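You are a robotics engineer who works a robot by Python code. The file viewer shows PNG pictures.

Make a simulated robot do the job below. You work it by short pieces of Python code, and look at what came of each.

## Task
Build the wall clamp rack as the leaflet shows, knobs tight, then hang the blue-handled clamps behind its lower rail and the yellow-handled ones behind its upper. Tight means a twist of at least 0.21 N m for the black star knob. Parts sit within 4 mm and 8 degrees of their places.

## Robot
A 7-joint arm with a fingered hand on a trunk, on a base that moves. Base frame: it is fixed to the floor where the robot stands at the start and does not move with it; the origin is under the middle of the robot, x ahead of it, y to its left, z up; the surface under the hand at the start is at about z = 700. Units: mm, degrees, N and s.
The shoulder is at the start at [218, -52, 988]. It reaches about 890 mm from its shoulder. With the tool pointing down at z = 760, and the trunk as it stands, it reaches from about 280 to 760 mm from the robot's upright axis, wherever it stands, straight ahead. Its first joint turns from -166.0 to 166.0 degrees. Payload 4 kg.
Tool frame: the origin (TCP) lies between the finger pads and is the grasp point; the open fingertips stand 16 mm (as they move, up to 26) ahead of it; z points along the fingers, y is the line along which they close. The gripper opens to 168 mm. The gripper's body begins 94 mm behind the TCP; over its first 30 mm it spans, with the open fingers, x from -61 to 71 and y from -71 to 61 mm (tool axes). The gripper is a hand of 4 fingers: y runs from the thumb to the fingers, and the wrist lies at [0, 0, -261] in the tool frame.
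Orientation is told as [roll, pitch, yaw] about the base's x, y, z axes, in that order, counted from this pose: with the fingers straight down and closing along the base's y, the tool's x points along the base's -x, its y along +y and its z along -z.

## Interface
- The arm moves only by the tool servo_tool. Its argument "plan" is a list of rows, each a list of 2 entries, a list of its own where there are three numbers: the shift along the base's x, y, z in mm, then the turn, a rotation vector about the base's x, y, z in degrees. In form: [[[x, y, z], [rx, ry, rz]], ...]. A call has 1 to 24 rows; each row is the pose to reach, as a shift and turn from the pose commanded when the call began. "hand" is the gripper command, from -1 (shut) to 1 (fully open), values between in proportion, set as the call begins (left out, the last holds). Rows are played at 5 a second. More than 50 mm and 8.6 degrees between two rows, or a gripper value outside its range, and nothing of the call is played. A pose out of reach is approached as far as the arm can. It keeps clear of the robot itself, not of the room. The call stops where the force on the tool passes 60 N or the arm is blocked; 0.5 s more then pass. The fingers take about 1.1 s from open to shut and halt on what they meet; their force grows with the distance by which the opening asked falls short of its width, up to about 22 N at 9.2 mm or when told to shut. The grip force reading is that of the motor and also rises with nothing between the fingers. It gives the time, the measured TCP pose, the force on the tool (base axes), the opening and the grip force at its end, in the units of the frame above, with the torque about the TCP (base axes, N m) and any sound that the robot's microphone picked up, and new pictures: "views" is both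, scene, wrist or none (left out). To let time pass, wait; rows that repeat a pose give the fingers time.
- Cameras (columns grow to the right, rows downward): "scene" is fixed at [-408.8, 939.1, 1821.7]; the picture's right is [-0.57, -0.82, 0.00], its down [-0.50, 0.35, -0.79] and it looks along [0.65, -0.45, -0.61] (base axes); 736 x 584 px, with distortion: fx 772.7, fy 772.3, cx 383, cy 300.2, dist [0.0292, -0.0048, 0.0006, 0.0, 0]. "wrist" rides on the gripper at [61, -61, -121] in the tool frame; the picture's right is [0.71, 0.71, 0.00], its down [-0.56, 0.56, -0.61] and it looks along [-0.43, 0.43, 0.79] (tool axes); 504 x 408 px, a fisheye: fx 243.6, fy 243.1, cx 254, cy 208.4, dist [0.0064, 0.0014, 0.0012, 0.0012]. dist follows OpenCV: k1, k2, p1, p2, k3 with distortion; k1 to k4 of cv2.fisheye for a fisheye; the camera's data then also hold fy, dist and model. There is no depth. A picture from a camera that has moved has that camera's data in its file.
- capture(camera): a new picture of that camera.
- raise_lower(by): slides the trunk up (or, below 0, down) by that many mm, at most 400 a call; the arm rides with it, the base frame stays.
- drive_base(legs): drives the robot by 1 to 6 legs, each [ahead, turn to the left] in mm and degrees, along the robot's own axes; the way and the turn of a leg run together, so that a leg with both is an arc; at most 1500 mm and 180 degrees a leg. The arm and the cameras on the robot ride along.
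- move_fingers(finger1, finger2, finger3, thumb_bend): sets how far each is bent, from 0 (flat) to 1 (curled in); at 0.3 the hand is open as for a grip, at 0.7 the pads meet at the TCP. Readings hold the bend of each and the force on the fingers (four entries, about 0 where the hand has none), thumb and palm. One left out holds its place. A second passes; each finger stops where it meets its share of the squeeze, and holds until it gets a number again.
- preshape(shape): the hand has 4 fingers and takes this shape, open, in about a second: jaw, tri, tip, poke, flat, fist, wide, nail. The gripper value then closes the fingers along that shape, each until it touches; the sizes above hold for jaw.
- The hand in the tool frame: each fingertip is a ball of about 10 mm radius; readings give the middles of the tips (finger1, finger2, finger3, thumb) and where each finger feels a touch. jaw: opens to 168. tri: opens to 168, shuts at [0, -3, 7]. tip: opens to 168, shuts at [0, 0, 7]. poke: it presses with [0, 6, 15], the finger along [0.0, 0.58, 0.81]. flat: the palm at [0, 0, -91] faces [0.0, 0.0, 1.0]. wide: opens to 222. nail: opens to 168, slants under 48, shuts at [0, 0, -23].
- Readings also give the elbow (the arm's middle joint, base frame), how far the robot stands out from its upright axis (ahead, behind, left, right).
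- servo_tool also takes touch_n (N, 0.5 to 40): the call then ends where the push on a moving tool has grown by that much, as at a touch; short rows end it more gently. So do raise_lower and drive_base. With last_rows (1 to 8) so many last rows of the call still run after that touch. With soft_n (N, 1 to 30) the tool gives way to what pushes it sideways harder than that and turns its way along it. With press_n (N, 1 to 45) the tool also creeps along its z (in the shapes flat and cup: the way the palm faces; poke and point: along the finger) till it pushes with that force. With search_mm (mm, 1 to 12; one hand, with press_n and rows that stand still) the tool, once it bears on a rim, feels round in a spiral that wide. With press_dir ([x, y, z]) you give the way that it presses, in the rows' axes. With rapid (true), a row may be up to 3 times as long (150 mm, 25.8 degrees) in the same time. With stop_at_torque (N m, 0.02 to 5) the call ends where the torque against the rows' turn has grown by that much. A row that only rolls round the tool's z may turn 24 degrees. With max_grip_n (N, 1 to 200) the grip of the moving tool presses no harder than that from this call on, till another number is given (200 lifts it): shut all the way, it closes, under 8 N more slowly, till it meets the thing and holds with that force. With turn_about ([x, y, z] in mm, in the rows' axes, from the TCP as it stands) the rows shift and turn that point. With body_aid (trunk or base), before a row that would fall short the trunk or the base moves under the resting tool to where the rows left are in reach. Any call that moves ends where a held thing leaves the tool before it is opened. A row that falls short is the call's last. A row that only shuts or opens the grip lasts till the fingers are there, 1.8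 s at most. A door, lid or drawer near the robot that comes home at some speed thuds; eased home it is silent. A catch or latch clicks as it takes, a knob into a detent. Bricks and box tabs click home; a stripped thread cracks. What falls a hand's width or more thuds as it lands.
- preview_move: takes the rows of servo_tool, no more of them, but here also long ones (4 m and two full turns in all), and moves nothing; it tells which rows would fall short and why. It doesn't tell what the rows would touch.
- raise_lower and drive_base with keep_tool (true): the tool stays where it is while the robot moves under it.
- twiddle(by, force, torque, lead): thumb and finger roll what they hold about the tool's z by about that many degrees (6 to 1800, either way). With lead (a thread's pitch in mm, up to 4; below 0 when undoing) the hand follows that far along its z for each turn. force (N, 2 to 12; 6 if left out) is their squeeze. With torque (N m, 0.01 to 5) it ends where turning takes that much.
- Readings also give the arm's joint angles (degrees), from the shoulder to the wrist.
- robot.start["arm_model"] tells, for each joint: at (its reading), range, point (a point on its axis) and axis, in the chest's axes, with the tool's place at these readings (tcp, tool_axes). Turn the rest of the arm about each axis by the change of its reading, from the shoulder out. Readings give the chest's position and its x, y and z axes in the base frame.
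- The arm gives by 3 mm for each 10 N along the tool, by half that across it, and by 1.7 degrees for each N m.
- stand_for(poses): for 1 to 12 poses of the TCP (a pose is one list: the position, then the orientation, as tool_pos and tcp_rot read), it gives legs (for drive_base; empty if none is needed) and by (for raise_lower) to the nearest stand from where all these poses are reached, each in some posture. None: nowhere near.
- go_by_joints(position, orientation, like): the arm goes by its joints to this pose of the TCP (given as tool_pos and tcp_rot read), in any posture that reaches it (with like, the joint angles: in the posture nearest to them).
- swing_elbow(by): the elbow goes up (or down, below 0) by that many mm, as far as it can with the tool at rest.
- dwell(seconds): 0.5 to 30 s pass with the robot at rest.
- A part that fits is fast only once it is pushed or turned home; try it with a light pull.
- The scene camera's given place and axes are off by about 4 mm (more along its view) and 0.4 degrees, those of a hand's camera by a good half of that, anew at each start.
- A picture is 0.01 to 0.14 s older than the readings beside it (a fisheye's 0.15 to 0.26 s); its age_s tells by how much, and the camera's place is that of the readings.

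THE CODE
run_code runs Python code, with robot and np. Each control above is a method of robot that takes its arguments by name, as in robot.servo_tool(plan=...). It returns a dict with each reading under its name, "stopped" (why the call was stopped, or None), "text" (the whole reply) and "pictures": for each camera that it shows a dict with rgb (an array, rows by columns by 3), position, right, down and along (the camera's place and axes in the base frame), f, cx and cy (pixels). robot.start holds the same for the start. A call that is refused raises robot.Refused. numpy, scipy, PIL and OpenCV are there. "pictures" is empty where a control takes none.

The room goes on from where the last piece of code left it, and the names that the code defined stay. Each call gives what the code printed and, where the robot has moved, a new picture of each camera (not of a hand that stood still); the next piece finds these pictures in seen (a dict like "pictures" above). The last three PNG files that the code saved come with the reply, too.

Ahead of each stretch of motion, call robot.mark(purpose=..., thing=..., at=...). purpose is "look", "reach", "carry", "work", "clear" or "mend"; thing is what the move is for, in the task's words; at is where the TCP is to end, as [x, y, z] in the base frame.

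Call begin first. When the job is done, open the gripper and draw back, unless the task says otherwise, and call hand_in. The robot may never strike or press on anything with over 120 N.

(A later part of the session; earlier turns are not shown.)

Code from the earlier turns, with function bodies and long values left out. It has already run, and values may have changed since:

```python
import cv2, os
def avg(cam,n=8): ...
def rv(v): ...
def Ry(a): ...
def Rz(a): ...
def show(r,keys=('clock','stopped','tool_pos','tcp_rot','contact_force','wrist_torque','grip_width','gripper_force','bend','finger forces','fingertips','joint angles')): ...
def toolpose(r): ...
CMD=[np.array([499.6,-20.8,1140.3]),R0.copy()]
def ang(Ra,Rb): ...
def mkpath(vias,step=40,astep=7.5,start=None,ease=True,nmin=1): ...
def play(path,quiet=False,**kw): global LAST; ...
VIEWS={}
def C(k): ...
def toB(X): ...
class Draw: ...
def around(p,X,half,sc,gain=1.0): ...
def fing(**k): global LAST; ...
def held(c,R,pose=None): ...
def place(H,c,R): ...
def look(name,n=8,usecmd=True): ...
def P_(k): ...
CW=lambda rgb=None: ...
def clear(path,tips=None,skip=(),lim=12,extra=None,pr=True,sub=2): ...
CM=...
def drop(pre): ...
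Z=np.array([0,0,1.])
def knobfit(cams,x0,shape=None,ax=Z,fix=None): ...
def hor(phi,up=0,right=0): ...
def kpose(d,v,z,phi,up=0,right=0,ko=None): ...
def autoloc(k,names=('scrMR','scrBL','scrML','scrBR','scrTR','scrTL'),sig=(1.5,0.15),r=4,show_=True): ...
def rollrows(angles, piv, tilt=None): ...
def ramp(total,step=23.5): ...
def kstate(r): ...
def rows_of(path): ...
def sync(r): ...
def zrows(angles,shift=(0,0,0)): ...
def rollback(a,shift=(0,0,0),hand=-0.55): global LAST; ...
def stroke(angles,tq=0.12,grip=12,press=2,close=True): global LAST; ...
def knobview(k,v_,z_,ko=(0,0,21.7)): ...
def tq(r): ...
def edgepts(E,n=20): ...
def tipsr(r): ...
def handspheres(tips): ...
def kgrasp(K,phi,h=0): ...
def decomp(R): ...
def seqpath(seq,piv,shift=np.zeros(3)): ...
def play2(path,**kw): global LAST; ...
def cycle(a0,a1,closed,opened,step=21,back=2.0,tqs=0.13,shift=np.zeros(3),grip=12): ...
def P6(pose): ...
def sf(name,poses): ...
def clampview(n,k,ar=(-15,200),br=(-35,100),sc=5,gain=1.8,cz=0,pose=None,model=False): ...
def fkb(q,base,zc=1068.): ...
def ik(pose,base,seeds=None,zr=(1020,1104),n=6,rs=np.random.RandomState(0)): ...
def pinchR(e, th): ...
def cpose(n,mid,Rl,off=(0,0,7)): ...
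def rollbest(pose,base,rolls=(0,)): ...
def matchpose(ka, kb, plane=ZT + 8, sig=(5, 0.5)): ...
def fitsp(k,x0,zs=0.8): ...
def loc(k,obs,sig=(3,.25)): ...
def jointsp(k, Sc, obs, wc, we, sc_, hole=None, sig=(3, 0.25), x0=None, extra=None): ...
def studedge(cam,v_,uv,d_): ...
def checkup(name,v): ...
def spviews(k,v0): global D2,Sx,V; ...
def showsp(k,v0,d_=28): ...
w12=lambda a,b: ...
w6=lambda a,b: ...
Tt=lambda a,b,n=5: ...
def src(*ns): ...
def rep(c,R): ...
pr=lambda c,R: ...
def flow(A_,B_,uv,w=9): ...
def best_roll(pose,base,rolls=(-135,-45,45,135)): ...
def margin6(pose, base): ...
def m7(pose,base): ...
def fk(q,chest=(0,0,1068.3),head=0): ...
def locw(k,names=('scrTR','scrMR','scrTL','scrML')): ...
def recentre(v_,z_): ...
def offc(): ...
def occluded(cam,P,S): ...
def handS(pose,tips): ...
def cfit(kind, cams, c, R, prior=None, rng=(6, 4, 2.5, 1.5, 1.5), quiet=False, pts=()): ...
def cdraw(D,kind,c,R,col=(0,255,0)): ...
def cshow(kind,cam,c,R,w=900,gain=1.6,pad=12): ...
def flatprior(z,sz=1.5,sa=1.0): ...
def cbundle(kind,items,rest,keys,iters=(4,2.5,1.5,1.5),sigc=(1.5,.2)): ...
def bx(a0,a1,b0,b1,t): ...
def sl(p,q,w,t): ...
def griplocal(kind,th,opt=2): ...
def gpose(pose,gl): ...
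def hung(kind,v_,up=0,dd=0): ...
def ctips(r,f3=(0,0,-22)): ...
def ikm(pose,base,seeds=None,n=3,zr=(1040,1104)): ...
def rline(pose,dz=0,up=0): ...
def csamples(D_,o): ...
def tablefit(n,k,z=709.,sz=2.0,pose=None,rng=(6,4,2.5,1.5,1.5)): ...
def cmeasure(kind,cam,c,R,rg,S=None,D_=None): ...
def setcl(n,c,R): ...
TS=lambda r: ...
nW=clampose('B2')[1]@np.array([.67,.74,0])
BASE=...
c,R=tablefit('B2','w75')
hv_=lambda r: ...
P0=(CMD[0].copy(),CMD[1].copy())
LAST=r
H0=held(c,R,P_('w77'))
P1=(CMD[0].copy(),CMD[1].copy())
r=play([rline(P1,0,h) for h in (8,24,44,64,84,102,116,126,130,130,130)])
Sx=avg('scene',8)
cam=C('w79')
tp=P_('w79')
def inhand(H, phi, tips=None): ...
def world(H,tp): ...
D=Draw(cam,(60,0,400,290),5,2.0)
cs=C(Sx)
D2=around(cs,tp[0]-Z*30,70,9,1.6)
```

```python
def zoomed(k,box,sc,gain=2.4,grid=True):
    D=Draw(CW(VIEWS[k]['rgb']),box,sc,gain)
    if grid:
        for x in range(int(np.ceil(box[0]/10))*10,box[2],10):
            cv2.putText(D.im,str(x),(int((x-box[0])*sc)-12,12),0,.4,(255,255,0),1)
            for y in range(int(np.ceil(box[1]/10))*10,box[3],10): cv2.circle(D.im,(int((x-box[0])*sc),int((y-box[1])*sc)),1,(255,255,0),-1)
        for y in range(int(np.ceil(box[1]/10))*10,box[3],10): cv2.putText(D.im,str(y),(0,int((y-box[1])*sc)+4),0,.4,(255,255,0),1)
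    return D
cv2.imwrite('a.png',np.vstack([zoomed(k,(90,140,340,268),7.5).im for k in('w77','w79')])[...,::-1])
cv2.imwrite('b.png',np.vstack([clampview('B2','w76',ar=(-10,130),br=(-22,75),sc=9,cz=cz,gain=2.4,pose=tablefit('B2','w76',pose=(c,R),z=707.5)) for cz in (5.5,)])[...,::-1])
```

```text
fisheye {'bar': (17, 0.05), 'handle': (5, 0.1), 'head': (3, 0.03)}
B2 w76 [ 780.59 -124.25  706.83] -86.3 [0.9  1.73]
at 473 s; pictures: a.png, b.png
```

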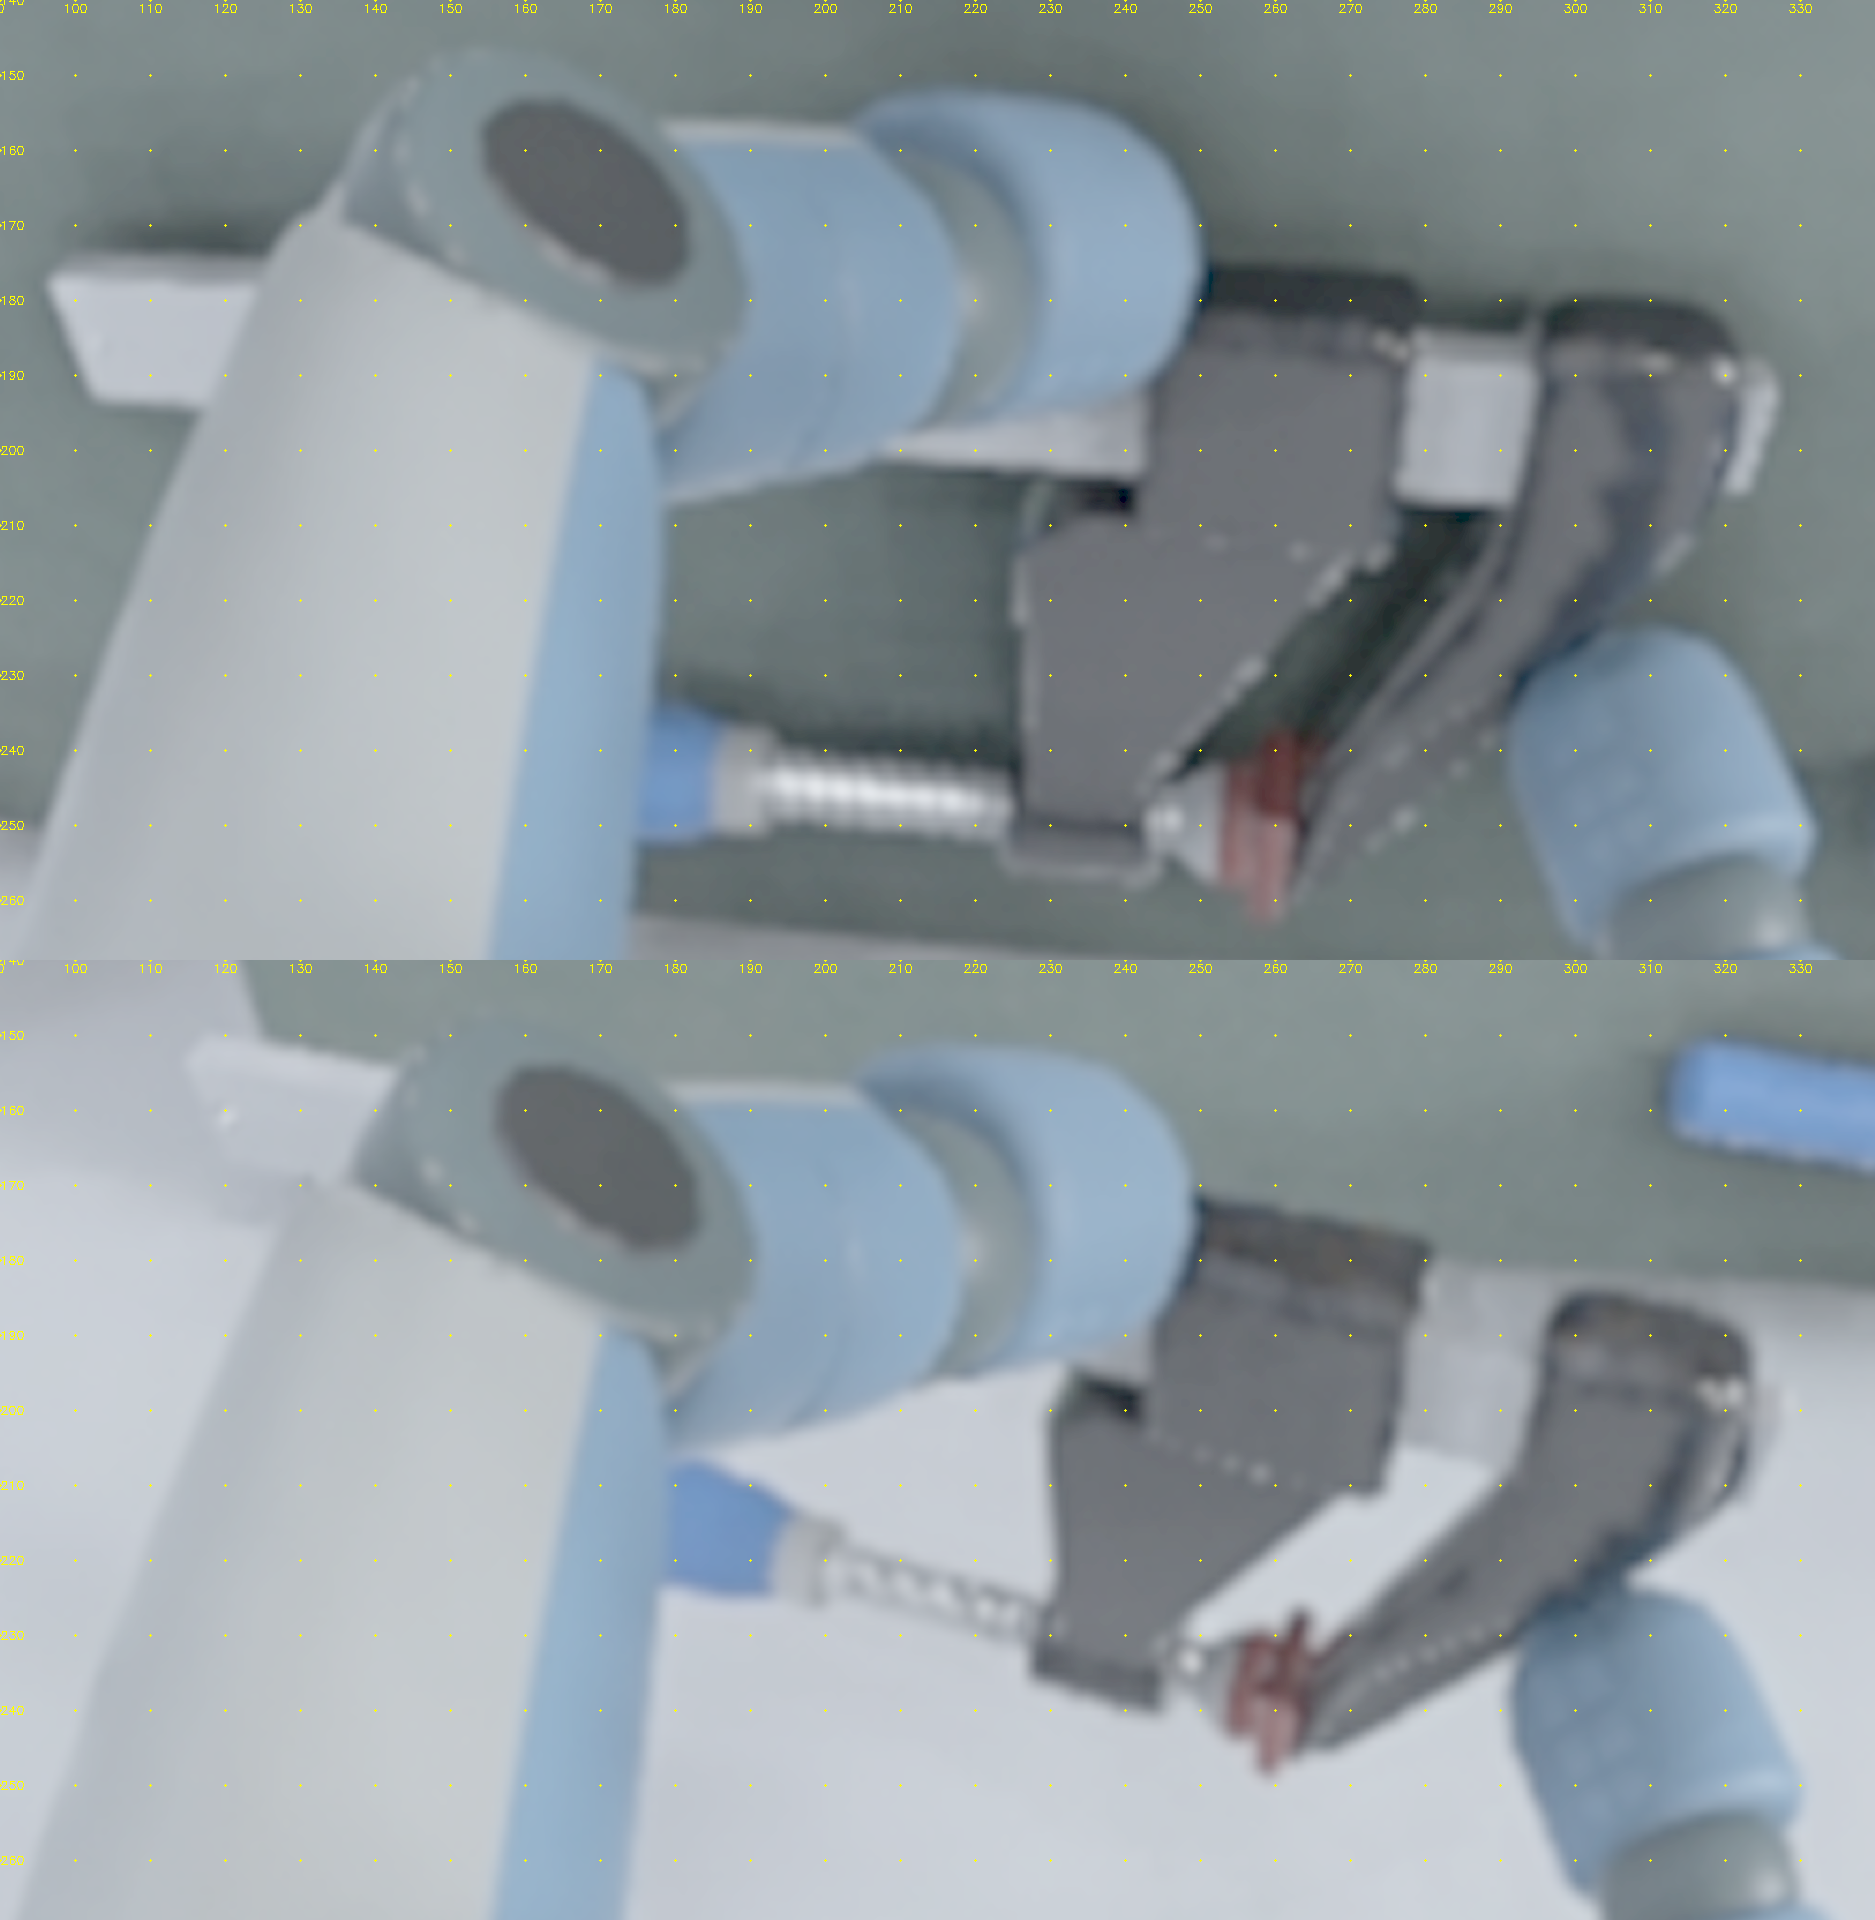

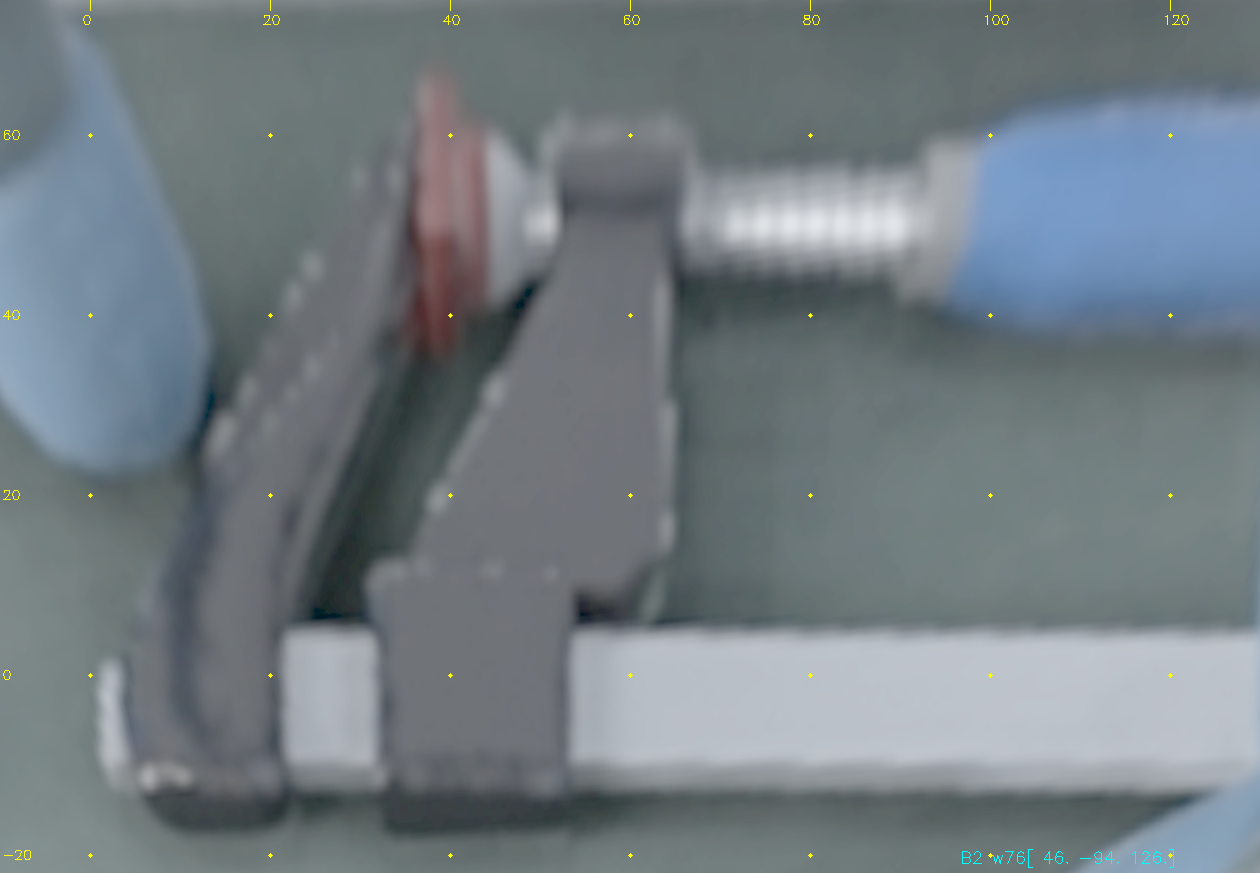

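```python
ps=avg('scene',6); pw=avg('wrist',6)
cv2.imwrite('a.png',cv2.resize(ps['rgb'],None,fx=2,fy=2,interpolation=cv2.INTER_CUBIC)[...,::-1])
cv2.imwrite('b.png',cv2.resize((255*(pw['rgb']/255.)**(1/1.6)).astype(np.uint8),None,fx=3,fy=3,interpolation=cv2.INTER_CUBIC)[...,::-1])
print(LAST['text'][:2500])
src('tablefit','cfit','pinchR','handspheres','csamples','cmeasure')
print(CM)
```

```text
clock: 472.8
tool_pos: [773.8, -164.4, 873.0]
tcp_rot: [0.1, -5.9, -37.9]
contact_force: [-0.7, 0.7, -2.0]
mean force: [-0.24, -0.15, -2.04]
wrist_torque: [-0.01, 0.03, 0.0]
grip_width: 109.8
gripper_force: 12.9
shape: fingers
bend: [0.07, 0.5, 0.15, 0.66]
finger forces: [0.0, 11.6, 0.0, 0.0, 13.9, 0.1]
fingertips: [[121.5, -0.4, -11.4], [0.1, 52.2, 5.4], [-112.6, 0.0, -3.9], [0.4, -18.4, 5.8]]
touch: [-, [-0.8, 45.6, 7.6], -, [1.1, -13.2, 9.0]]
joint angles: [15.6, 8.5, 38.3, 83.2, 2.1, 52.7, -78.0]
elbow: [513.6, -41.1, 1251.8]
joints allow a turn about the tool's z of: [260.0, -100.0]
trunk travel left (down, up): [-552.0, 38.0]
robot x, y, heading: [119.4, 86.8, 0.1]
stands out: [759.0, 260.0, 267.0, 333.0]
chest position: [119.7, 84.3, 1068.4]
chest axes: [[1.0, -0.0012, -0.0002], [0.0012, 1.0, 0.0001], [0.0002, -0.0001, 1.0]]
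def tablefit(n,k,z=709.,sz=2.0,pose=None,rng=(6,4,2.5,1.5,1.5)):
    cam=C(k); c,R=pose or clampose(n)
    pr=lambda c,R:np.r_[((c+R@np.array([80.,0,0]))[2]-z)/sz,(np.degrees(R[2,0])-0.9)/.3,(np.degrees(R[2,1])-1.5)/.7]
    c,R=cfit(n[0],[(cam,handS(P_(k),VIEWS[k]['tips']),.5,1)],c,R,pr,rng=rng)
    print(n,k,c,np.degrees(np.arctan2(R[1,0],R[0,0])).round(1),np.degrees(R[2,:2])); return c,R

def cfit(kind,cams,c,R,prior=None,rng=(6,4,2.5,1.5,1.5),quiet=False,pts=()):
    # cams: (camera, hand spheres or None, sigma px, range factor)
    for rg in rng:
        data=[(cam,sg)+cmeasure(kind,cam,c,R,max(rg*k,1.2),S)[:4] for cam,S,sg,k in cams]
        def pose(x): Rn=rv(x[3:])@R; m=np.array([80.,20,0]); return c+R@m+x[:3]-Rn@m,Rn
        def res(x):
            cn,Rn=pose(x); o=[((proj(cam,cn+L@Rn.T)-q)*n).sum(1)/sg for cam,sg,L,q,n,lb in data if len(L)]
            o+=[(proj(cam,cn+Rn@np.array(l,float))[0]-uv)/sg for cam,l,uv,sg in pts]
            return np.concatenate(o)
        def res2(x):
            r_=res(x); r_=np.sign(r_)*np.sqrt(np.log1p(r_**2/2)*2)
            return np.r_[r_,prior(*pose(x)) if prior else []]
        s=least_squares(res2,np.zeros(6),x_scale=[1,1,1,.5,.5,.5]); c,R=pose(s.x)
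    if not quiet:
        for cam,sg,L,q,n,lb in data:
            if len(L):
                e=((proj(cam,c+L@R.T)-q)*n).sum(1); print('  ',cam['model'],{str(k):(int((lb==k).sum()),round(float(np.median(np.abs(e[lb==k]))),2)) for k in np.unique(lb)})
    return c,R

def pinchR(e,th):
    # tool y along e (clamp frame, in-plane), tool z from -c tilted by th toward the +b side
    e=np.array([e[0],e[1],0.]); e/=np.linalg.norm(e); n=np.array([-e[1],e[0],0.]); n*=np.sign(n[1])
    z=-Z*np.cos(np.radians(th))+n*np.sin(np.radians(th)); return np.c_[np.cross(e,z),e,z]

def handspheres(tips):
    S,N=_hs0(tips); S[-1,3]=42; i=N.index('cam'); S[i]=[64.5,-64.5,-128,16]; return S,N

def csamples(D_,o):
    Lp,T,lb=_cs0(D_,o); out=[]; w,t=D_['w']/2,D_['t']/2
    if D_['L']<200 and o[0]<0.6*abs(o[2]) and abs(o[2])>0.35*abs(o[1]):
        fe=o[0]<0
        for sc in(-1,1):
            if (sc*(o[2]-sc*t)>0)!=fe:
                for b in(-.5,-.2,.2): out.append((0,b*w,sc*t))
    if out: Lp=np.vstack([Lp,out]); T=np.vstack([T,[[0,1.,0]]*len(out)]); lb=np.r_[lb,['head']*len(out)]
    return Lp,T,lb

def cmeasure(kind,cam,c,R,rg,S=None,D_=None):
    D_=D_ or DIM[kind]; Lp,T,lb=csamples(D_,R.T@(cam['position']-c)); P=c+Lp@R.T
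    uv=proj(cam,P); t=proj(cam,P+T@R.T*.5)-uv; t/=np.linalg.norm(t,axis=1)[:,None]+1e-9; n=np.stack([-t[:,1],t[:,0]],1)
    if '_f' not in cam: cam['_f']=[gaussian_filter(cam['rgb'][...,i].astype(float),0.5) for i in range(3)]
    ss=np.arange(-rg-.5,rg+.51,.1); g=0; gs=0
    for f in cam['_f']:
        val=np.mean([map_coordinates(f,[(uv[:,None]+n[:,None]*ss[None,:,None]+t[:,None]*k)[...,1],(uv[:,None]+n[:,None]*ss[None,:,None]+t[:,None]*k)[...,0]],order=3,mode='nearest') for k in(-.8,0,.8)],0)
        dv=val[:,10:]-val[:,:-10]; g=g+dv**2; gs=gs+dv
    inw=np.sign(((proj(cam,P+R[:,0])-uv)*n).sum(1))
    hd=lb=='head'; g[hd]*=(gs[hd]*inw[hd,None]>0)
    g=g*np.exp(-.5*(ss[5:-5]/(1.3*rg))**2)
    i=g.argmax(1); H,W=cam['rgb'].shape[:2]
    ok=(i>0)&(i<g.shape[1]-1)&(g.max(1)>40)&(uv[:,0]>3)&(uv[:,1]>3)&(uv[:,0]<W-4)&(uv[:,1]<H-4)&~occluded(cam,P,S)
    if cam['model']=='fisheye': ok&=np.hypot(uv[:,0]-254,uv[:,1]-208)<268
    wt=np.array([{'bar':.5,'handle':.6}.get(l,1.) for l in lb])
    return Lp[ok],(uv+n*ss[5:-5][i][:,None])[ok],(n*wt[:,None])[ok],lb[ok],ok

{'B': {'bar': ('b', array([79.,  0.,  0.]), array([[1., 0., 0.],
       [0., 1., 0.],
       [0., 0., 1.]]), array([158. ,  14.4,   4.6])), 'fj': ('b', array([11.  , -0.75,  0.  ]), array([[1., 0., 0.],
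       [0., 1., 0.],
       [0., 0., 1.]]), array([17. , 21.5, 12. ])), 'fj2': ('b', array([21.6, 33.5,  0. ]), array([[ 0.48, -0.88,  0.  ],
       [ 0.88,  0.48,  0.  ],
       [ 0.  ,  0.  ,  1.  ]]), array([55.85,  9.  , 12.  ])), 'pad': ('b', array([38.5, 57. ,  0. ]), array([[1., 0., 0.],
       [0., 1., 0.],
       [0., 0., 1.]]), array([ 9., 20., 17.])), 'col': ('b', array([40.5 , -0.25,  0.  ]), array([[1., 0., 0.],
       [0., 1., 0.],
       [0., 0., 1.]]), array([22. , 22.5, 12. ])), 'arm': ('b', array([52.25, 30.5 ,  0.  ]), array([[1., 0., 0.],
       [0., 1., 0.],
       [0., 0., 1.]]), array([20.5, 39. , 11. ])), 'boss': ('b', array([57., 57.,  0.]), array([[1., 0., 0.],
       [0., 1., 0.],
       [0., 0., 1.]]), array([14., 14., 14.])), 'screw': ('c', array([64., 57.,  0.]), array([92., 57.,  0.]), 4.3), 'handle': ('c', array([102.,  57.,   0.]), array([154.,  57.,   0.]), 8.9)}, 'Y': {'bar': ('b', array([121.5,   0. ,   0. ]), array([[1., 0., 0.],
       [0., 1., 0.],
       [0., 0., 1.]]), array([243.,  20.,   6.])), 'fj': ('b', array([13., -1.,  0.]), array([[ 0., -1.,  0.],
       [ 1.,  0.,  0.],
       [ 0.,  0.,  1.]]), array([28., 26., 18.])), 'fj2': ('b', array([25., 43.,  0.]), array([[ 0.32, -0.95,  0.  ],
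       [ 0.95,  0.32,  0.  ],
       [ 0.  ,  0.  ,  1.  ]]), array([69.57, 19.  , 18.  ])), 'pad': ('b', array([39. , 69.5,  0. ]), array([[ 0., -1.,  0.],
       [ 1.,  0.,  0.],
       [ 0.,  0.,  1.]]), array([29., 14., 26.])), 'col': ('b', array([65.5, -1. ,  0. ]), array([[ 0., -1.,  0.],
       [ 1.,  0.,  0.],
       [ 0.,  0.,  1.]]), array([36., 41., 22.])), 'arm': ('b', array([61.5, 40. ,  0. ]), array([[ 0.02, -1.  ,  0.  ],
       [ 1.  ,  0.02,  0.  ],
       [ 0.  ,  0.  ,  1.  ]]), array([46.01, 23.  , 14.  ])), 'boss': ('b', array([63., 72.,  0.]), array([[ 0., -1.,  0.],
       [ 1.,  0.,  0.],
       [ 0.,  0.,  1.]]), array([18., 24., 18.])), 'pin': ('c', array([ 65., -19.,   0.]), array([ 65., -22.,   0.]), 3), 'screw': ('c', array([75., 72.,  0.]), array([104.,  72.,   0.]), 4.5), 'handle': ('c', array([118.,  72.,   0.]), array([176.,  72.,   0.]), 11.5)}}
at 473 s; pictures: a.png, b.png
```

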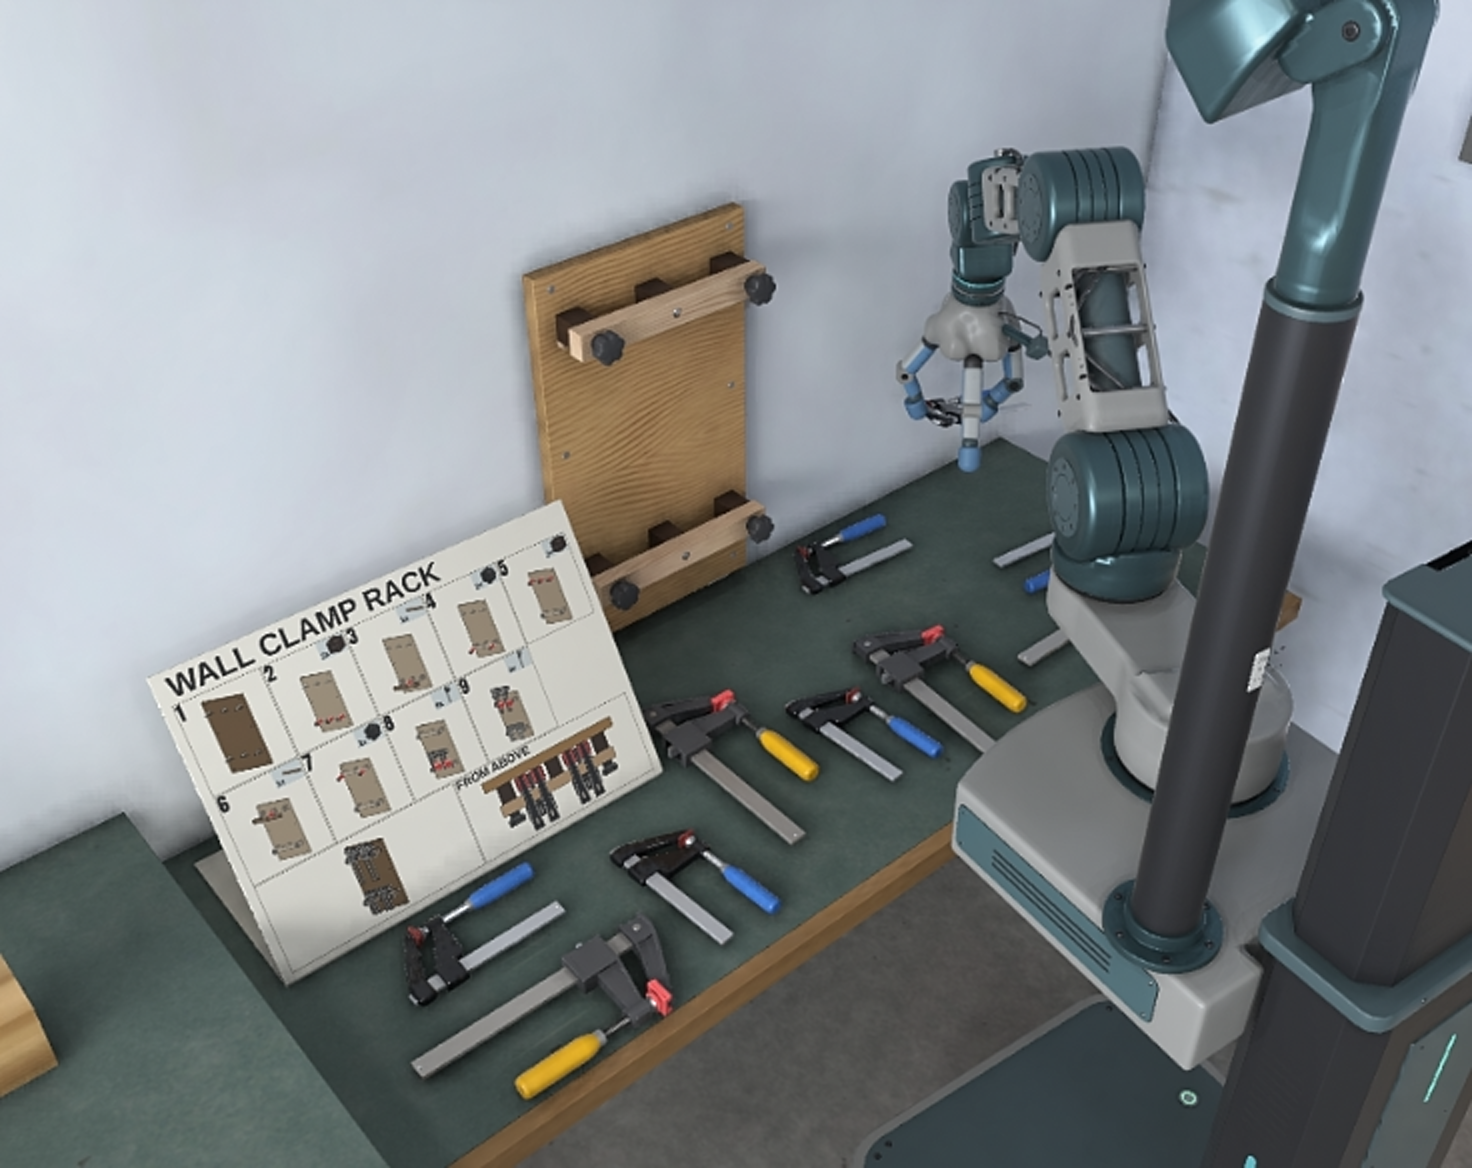

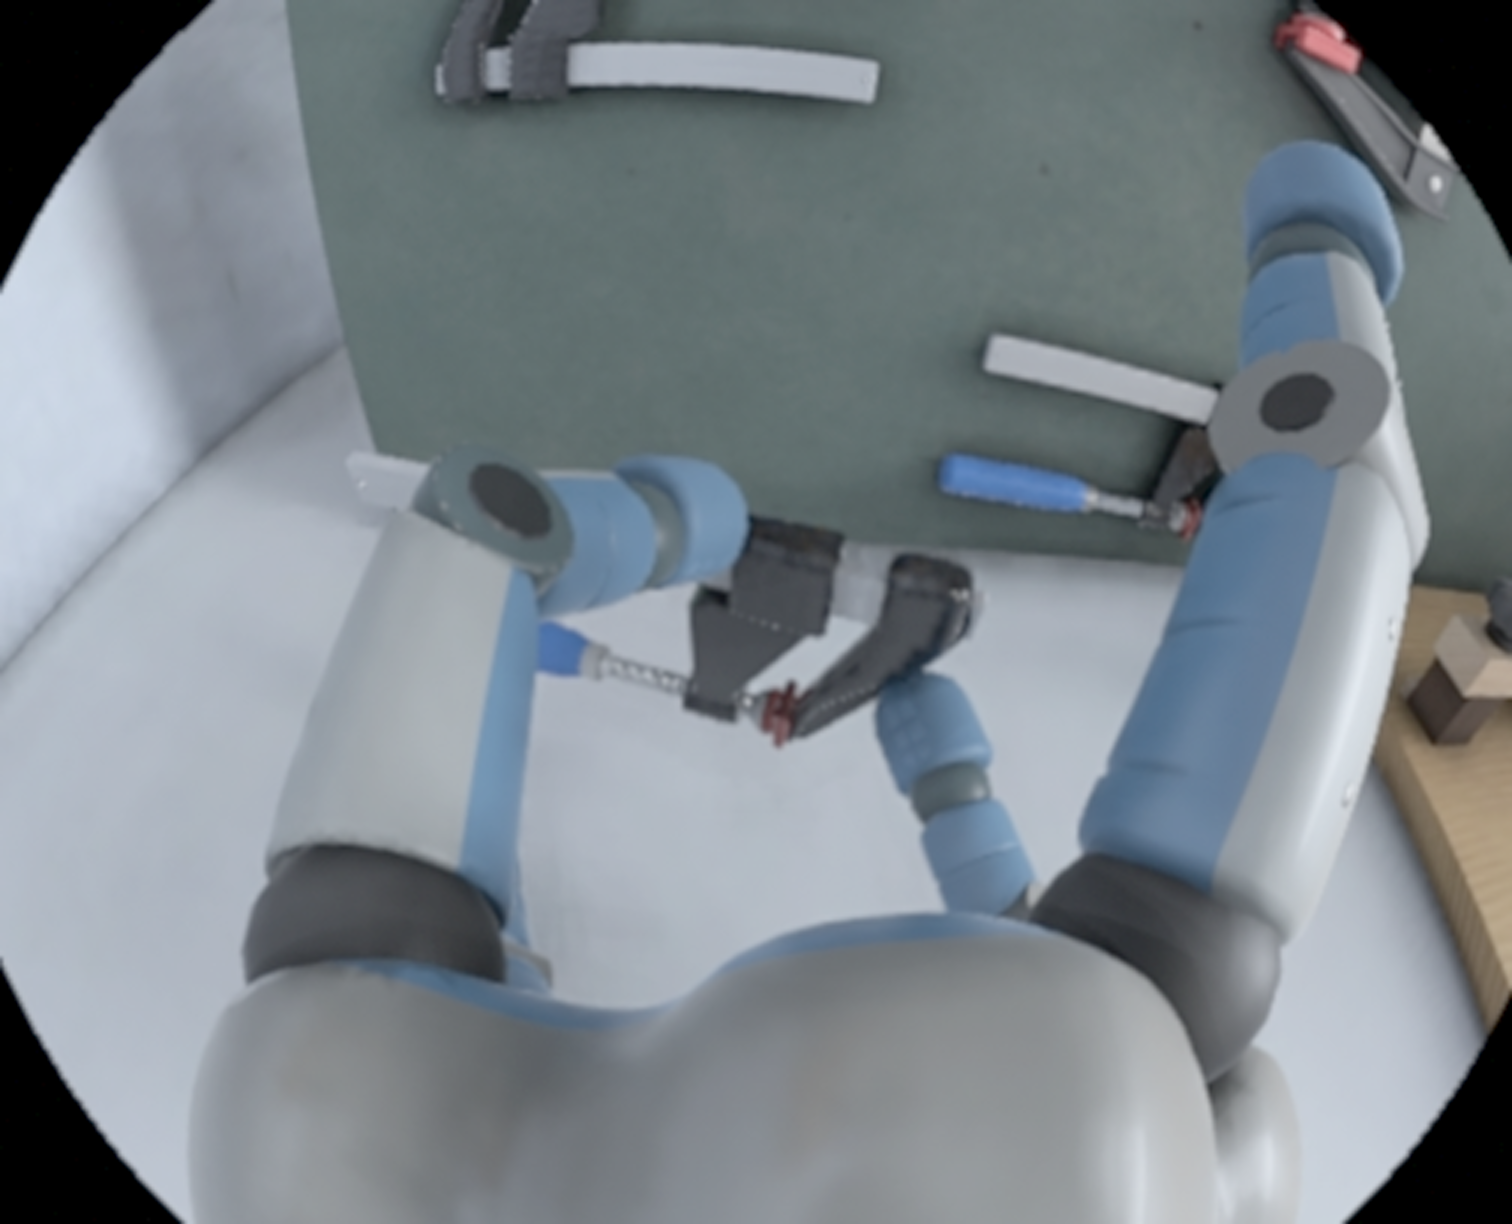

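```python
drop('B2')
Hn=inhand(H0,17); cW,RW=world(Hn,toolpose(LAST)); print(cW,RW)
Hm=inhand(H0,-17); print(world(Hm,toolpose(LAST)))
t=np.array(LAST['fingertips']); mloc=(t[1]+t[3])/2
def tiltpose(pose,dth,shift=(0,0,0),yaw=0):
    p,R=pose; m=p+R@mloc; Rn=Rz(yaw)@R@Ry(-dth); return (m+np.array(shift,float)-Rn@mloc,Rn)
for dth in(20,35,-35):
    P=tiltpose(CMD,dth); print(dth,P[1][:,2],P[1][:,2]@nW)
print(toB(CMD[0]))
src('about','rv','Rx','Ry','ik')
```

```text
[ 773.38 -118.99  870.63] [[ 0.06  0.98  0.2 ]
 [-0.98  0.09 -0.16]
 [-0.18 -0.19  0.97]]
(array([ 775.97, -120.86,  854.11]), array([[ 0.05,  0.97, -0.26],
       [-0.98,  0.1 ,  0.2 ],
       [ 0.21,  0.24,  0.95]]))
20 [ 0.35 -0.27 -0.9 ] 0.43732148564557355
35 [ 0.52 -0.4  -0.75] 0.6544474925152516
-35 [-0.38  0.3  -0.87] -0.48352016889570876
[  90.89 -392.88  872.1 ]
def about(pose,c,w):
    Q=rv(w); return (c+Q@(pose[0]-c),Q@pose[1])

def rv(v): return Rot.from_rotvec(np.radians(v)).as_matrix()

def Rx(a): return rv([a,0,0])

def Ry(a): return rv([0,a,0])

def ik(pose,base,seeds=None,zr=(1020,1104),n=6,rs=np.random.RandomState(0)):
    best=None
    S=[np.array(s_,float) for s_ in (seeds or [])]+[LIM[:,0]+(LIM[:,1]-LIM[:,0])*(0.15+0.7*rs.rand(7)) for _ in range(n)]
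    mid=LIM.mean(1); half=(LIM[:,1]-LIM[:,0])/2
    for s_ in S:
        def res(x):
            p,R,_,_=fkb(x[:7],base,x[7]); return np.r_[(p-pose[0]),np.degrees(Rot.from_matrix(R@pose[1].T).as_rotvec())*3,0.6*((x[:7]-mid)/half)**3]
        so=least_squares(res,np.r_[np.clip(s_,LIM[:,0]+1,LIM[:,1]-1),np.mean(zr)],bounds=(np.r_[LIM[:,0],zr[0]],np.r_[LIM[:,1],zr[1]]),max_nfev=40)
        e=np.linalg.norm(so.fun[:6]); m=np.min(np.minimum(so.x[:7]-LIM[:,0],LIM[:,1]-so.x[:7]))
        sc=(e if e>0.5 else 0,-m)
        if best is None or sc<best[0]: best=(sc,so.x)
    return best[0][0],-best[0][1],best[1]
at 473 s; pictures: none, as the robot has not moved
```

```python
def heldS(kind,H,step=8):
    out=[]
    for k,o in CM[kind].items():
        if o[0]=='b':
            s=np.array(o[3]); r=s.min()/2; ax=[np.linspace(-(x/2-r),x/2-r,max(1,int(np.ceil((x-2*r)/step))+1)) if x/2-r>0.5 else [0.] for x in s]
            out+=[np.r_[o[1]+o[2]@np.array([i,j,l]),r] for i in ax[0] for j in ax[1] for l in ax[2]]
        else: out+=[np.r_[o[1]+(o[2]-o[1])*t_,o[3]] for t_ in np.linspace(0,1,8)]
    S=np.array(out); S[:,:3]=S[:,:3]@H[1].T+H[0]; return S
P1=tiltpose(CMD,36,(-50,70,50))
path=mkpath([P1],step=25,astep=5); print(len(path))
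clear(path,extra=heldS('B',Hn),lim=30); clear(path[-3:],extra=heldS('B',inhand(H0,55)),lim=30)
q0=np.r_[LAST['joint angles']]
print(ikm(P1,BASE,seeds=[q0],n=0))
for phi in(30,40,50,60,70):
    H=inhand(H0,phi)
    for v_ in(68,-68):
        A=place(H,*hung('B',v_,110)); E=place(H,*hung('B',v_,0))
        print(phi,v_,round(ang(P1[1],A[1])),ikm(A,BASE,seeds=[q0],n=2),ikm(E,BASE,seeds=[q0],n=2)[0],clear([A,E],lim=15,pr=False,sub=8))
```

```text
9
clear {'wall': (22.5, 'f3t', 0)}
clear {}
(11, array([-13.4 ,  34.73,   5.03, 136.1 ,  10.99,  -1.9 , -77.03]))
30 68 95 (24, array([ 38.49, -40.36,  36.99, 111.66, -59.66,  -5.5 , -15.76])) 23 {'board': (0.1, 'f3t', 1), 'S1': (-16.6, 'f3t', np.float64(0.75)), 'RL': (-20.8, 'f3d', 1), 'studLM': (-6.4, 'f3t', np.float64(0.75))}
30 -68 95 (12, array([ 29.3 ,  -4.47,  45.63, 108.62, -71.56,  13.66, -30.4 ])) 17 {'board': (6.8, 'f3t', 0), 'NLR': (8.2, 'f4d', 1)}
40 68 88 (33, array([ 44.82, -55.85,  23.97, 114.41, -42.87,  -6.34,  -1.96])) 33 {'board': (10.2, 'f3t', 0), 'S1': (-2.3, 'f3t', np.float64(0.875)), 'RL': (-21.3, 'f3d', 1), 'studLM': (8.0, 'f3d', np.float64(0.875))}
40 -68 88 (29, array([ 65.77, -58.95,  37.9 ,  99.77, -55.03,   4.13, -10.12])) 22 {'NLR': (9.3, 'f4d', 1)}
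50 68 82 (26, array([ 41.86, -61.7 ,  19.68, 121.28, -26.35, -12.09,   3.86])) 27 {'RL': (-20.2, 'f3d', 1), 'S1': (9.0, 'f3d', 1)}
50 -68 82 (27, array([ 50.42, -45.45,  24.21, 119.98, -44.02,  -3.29, -14.17])) 28 {'NLR': (9.4, 'f4t', 1)}
60 68 76 (11, array([ 15.39, -36.63,   0.68, 135.59, -14.89,  -6.96,   8.27])) 33 {'RL': (-16.9, 'f3t', 1)}
60 -68 76 (34, array([ 74.06, -83.75,  29.05, 107.75, -23.68,  -4.69,   0.14])) 24 {'NLR': (9.4, 'f4t', 1)}
70 68 71 (29, array([ 39.57, -82.84,  11.51, 117.57,  11.71,   2.62,  23.82])) 12 {'leaf': (-2.1, 'f1t', 1), 'RL': (-1.6, 'f3t', 1)}
70 -68 71 (28, array([-47.57,  84.78,  12.94, 118.92, -45.55,  15.76, -24.8 ])) 26 {'NLR': (9.5, 'f4t', 1)}
at 473 s; pictures: none, as the robot has not moved
```

```python
H=inhand(H0,50); A=place(H,*hung('B',68,110)); print(toB(A[0]),A[0],ang(CMD[1],A[1]))
for yaw in(0,15,30,45,60):
    P1=tiltpose(CMD,36,(-25,90,60),yaw); path=mkpath([P1],step=25,astep=5)
    print(yaw,round(ang(CMD[1],P1[1])),round(ang(P1[1],A[1])),ikm(P1,BASE,seeds=[q0],n=0),clear(path,extra=heldS('B',Hn),lim=30,pr=False),clear(path[-3:],extra=heldS('B',H),lim=30,pr=False))
    pv=robot.preview_move(plan=rows_of(path)); print(pv['text'][:200])
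```

```text
[ 78.72  59.99 967.58] [734.91 286.18 967.58] 64.6322528600087
0 36 82 (15, array([-11.6 ,  25.03,   5.29, 132.02,  16.11,   3.22, -72.11])) {'wall': (20.8, 'f3t', 0)} {}
every row is in reach
fingertips at the last pose, as now bent (base frame): [[670.0, -13.0, 858.0], [782.0, -34.0, 927.0], [811.0, -123.0, 1010.0], [739.0, -89.0, 927.0]]
15 39 84 (12, array([ -6.42,  31.58,   3.05, 134.78,  -1.52,   0.19, -91.54])) {'wall': (19.4, 'f3t', 0)} {}
every row is in reach
fingertips at the last pose, as now bent (base frame): [[660.0, -38.0, 858.0], [774.0, -29.0, 927.0], [825.0, -107.0, 1010.0], [747.0, -94.0, 927.0]]
30 47 88 (14, array([  -1.44,   37.95,    4.68,  132.81,  -18.75,    3.96, -110.59])) {'wall': (8.9, 'held', 10)} {'wall': (6.0, 'held', 2)}
every row is in reach
fingertips at the last pose, as now bent (base frame): [[657.0, -64.0, 858.0], [765.0, -27.0, 927.0], [835.0, -89.0, 1010.0], [756.0, -96.0, 927.0]]
45 57 94 (18, array([  42.53,  -23.49,    8.51,  129.17,  -17.18,    3.22, -108.9 ])) {'wall': (-9.3, 'held', 12)} {'wall': (-12.2, 'held', 2)}
every row is in reach
fingertips at the last pose, as now bent (base frame): [[661.0, -91.0, 858.0], [756.0, -27.0, 927.0], [839.0, -69.0, 1010.0], [765.0, -96.0, 927.0]]
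60 69 101 (30, array([  53.59,  -30.75,   17.13,  117.23,  -28.85,   11.54, -120.13])) {'wall': (-20.6, 'held', np.float64(12.5))} {'wall': (-22.5, 'held', 2)}
every row is in reach
fingertips at the last pose, as now bent (base frame): [[672.0, -116.0, 858.0], [747.0, -29.0, 927.0], [839.0, -48.0, 1010.0], [774.0, -94.0, 927.0]]
at 473 s; pictures: scene, wrist
```

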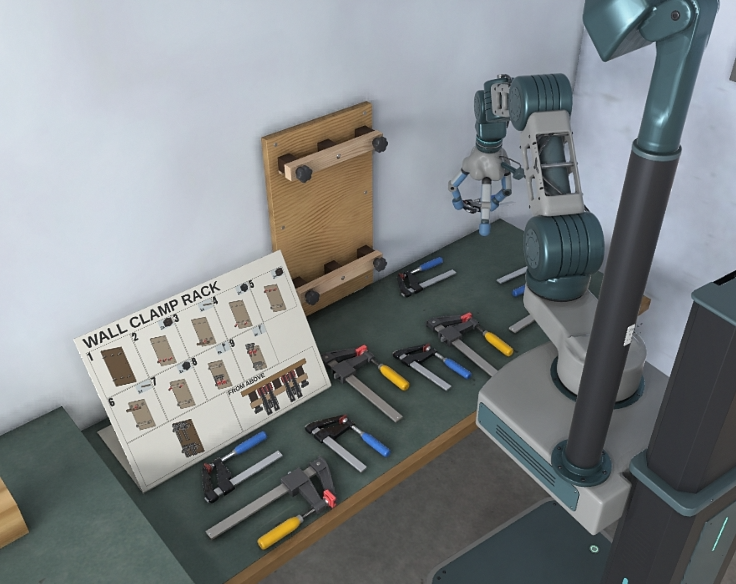

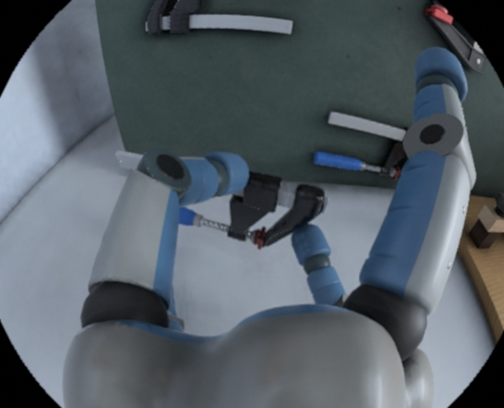

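```python
P1=(CMD[0]+np.array([-22,70,20.]),CMD[1].copy())
robot.mark(purpose='carry',thing='blue-handled clamp',at=P1[0].tolist())
path=mkpath([P1],step=14)
r=play(path,max_grip_n=8); print(r['text'][:300]); print(r['touch'])
look('w80'); cv2.imwrite('b.png',zoomed('w80',(90,110,370,300),5,1.6,False).im[...,::-1])
```

```text
!! resync; aim was [752.21 -95.14 892.1 ] [  0.1  -6.  -37.9] | clock: 474.0
clock=474.0; stopped=stopped in row 4: the held thing left the tool; the commanded pose is now the measured one; tool_pos=[767.5, -145.0, 880.0]; tcp_rot=[0.2, -6.0, -37.9]; contact_force=[-0.1, 0.9, -0.1]; wrist_torque=[0.02, -0.01, 0.0]; grip_width=110.5; gripper_force=0.0; bend=[0.05, 0.58, 0.15, 0.67]; finger forces=[0.0, 0.0, 0.0, 0.0, 0.0, 0.1]; fingertips=[[124.9, 0.0, -13.2], [0.2, 35.9, 3.1], [-112.6, 0.0, -3.9], [0.3, -10.5, 2.6]]; joint angles=[14.2, 8.5, 34.8, 87.7, 2.2, 51.6, -76.7]
clock: 474.0
tool_pos: [767.5, -145.0, 880.0]
tcp_rot: [0.2, -6.0, -37.9]
contact_force: [-0.1, 0.9, -0.1]
wrist_torque: [0.02, -0.01, 0.0]
grip_width: 110.5
gripper_force: 0.0
shape: fingers
bend: [0.05, 0.58, 0.15, 0.67]
finger forces: [0.0, 0.0, 0.0, 0.0, 0.0, 0.1]
fingertips: [[124.9, 0.0, -13.2
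Traceback (most recent call last):
  File "code251", line 4, in <module>
    r=play(path,max_grip_n=8); print(r['text'][:300]); print(r['touch'])
                                                             ~^^^^^^^^^
KeyError: 'touch'
at 474 s; pictures: scene, wrist
```

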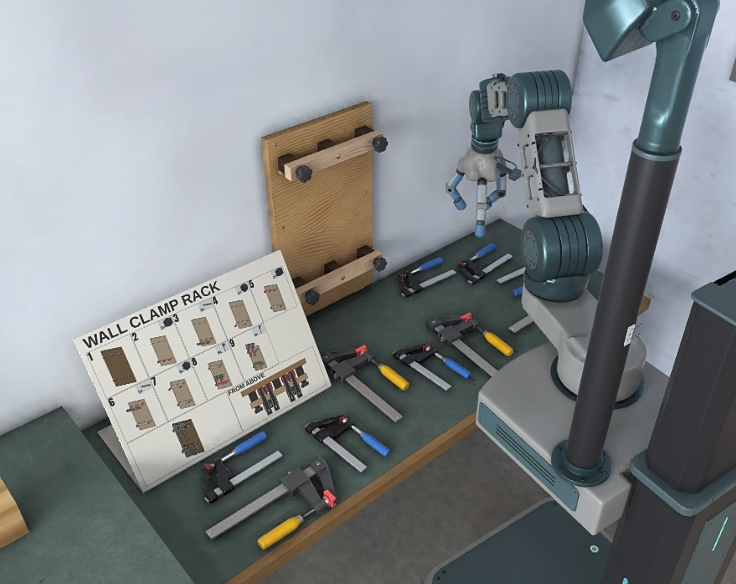

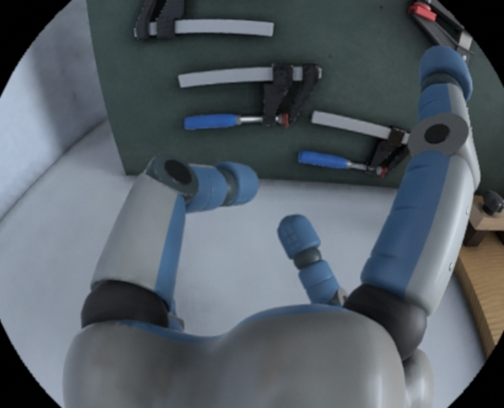

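```python
print(LAST['text'])
look('w80'); ps=avg('scene',8)
cv2.imwrite('b.png',zoomed('w80',(120,0,440,200),5,1.6,False).im[...,::-1])
D=Draw(ps,(370,215,560,330),8,1.3); cv2.imwrite('a.png',D.im[...,::-1])
cam=C('w80')
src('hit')
```

```text
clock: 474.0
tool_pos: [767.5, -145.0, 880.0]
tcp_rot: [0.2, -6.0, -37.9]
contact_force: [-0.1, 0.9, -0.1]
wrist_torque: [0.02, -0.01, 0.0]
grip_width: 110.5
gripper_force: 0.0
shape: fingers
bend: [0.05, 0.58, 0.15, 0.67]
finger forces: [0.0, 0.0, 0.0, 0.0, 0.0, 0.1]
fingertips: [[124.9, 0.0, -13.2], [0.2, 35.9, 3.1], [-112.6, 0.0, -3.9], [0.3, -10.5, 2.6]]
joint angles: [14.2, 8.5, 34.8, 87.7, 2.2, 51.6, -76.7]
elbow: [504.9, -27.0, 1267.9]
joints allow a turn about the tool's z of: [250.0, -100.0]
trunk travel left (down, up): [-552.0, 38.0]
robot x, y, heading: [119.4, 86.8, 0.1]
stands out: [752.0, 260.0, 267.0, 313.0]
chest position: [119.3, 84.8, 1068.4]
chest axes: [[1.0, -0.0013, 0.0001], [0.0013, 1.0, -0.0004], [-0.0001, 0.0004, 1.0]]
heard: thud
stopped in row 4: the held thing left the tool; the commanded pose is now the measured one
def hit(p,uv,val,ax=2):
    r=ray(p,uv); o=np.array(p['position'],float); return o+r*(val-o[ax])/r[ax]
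at 474 s; pictures: b.png, a.png
```

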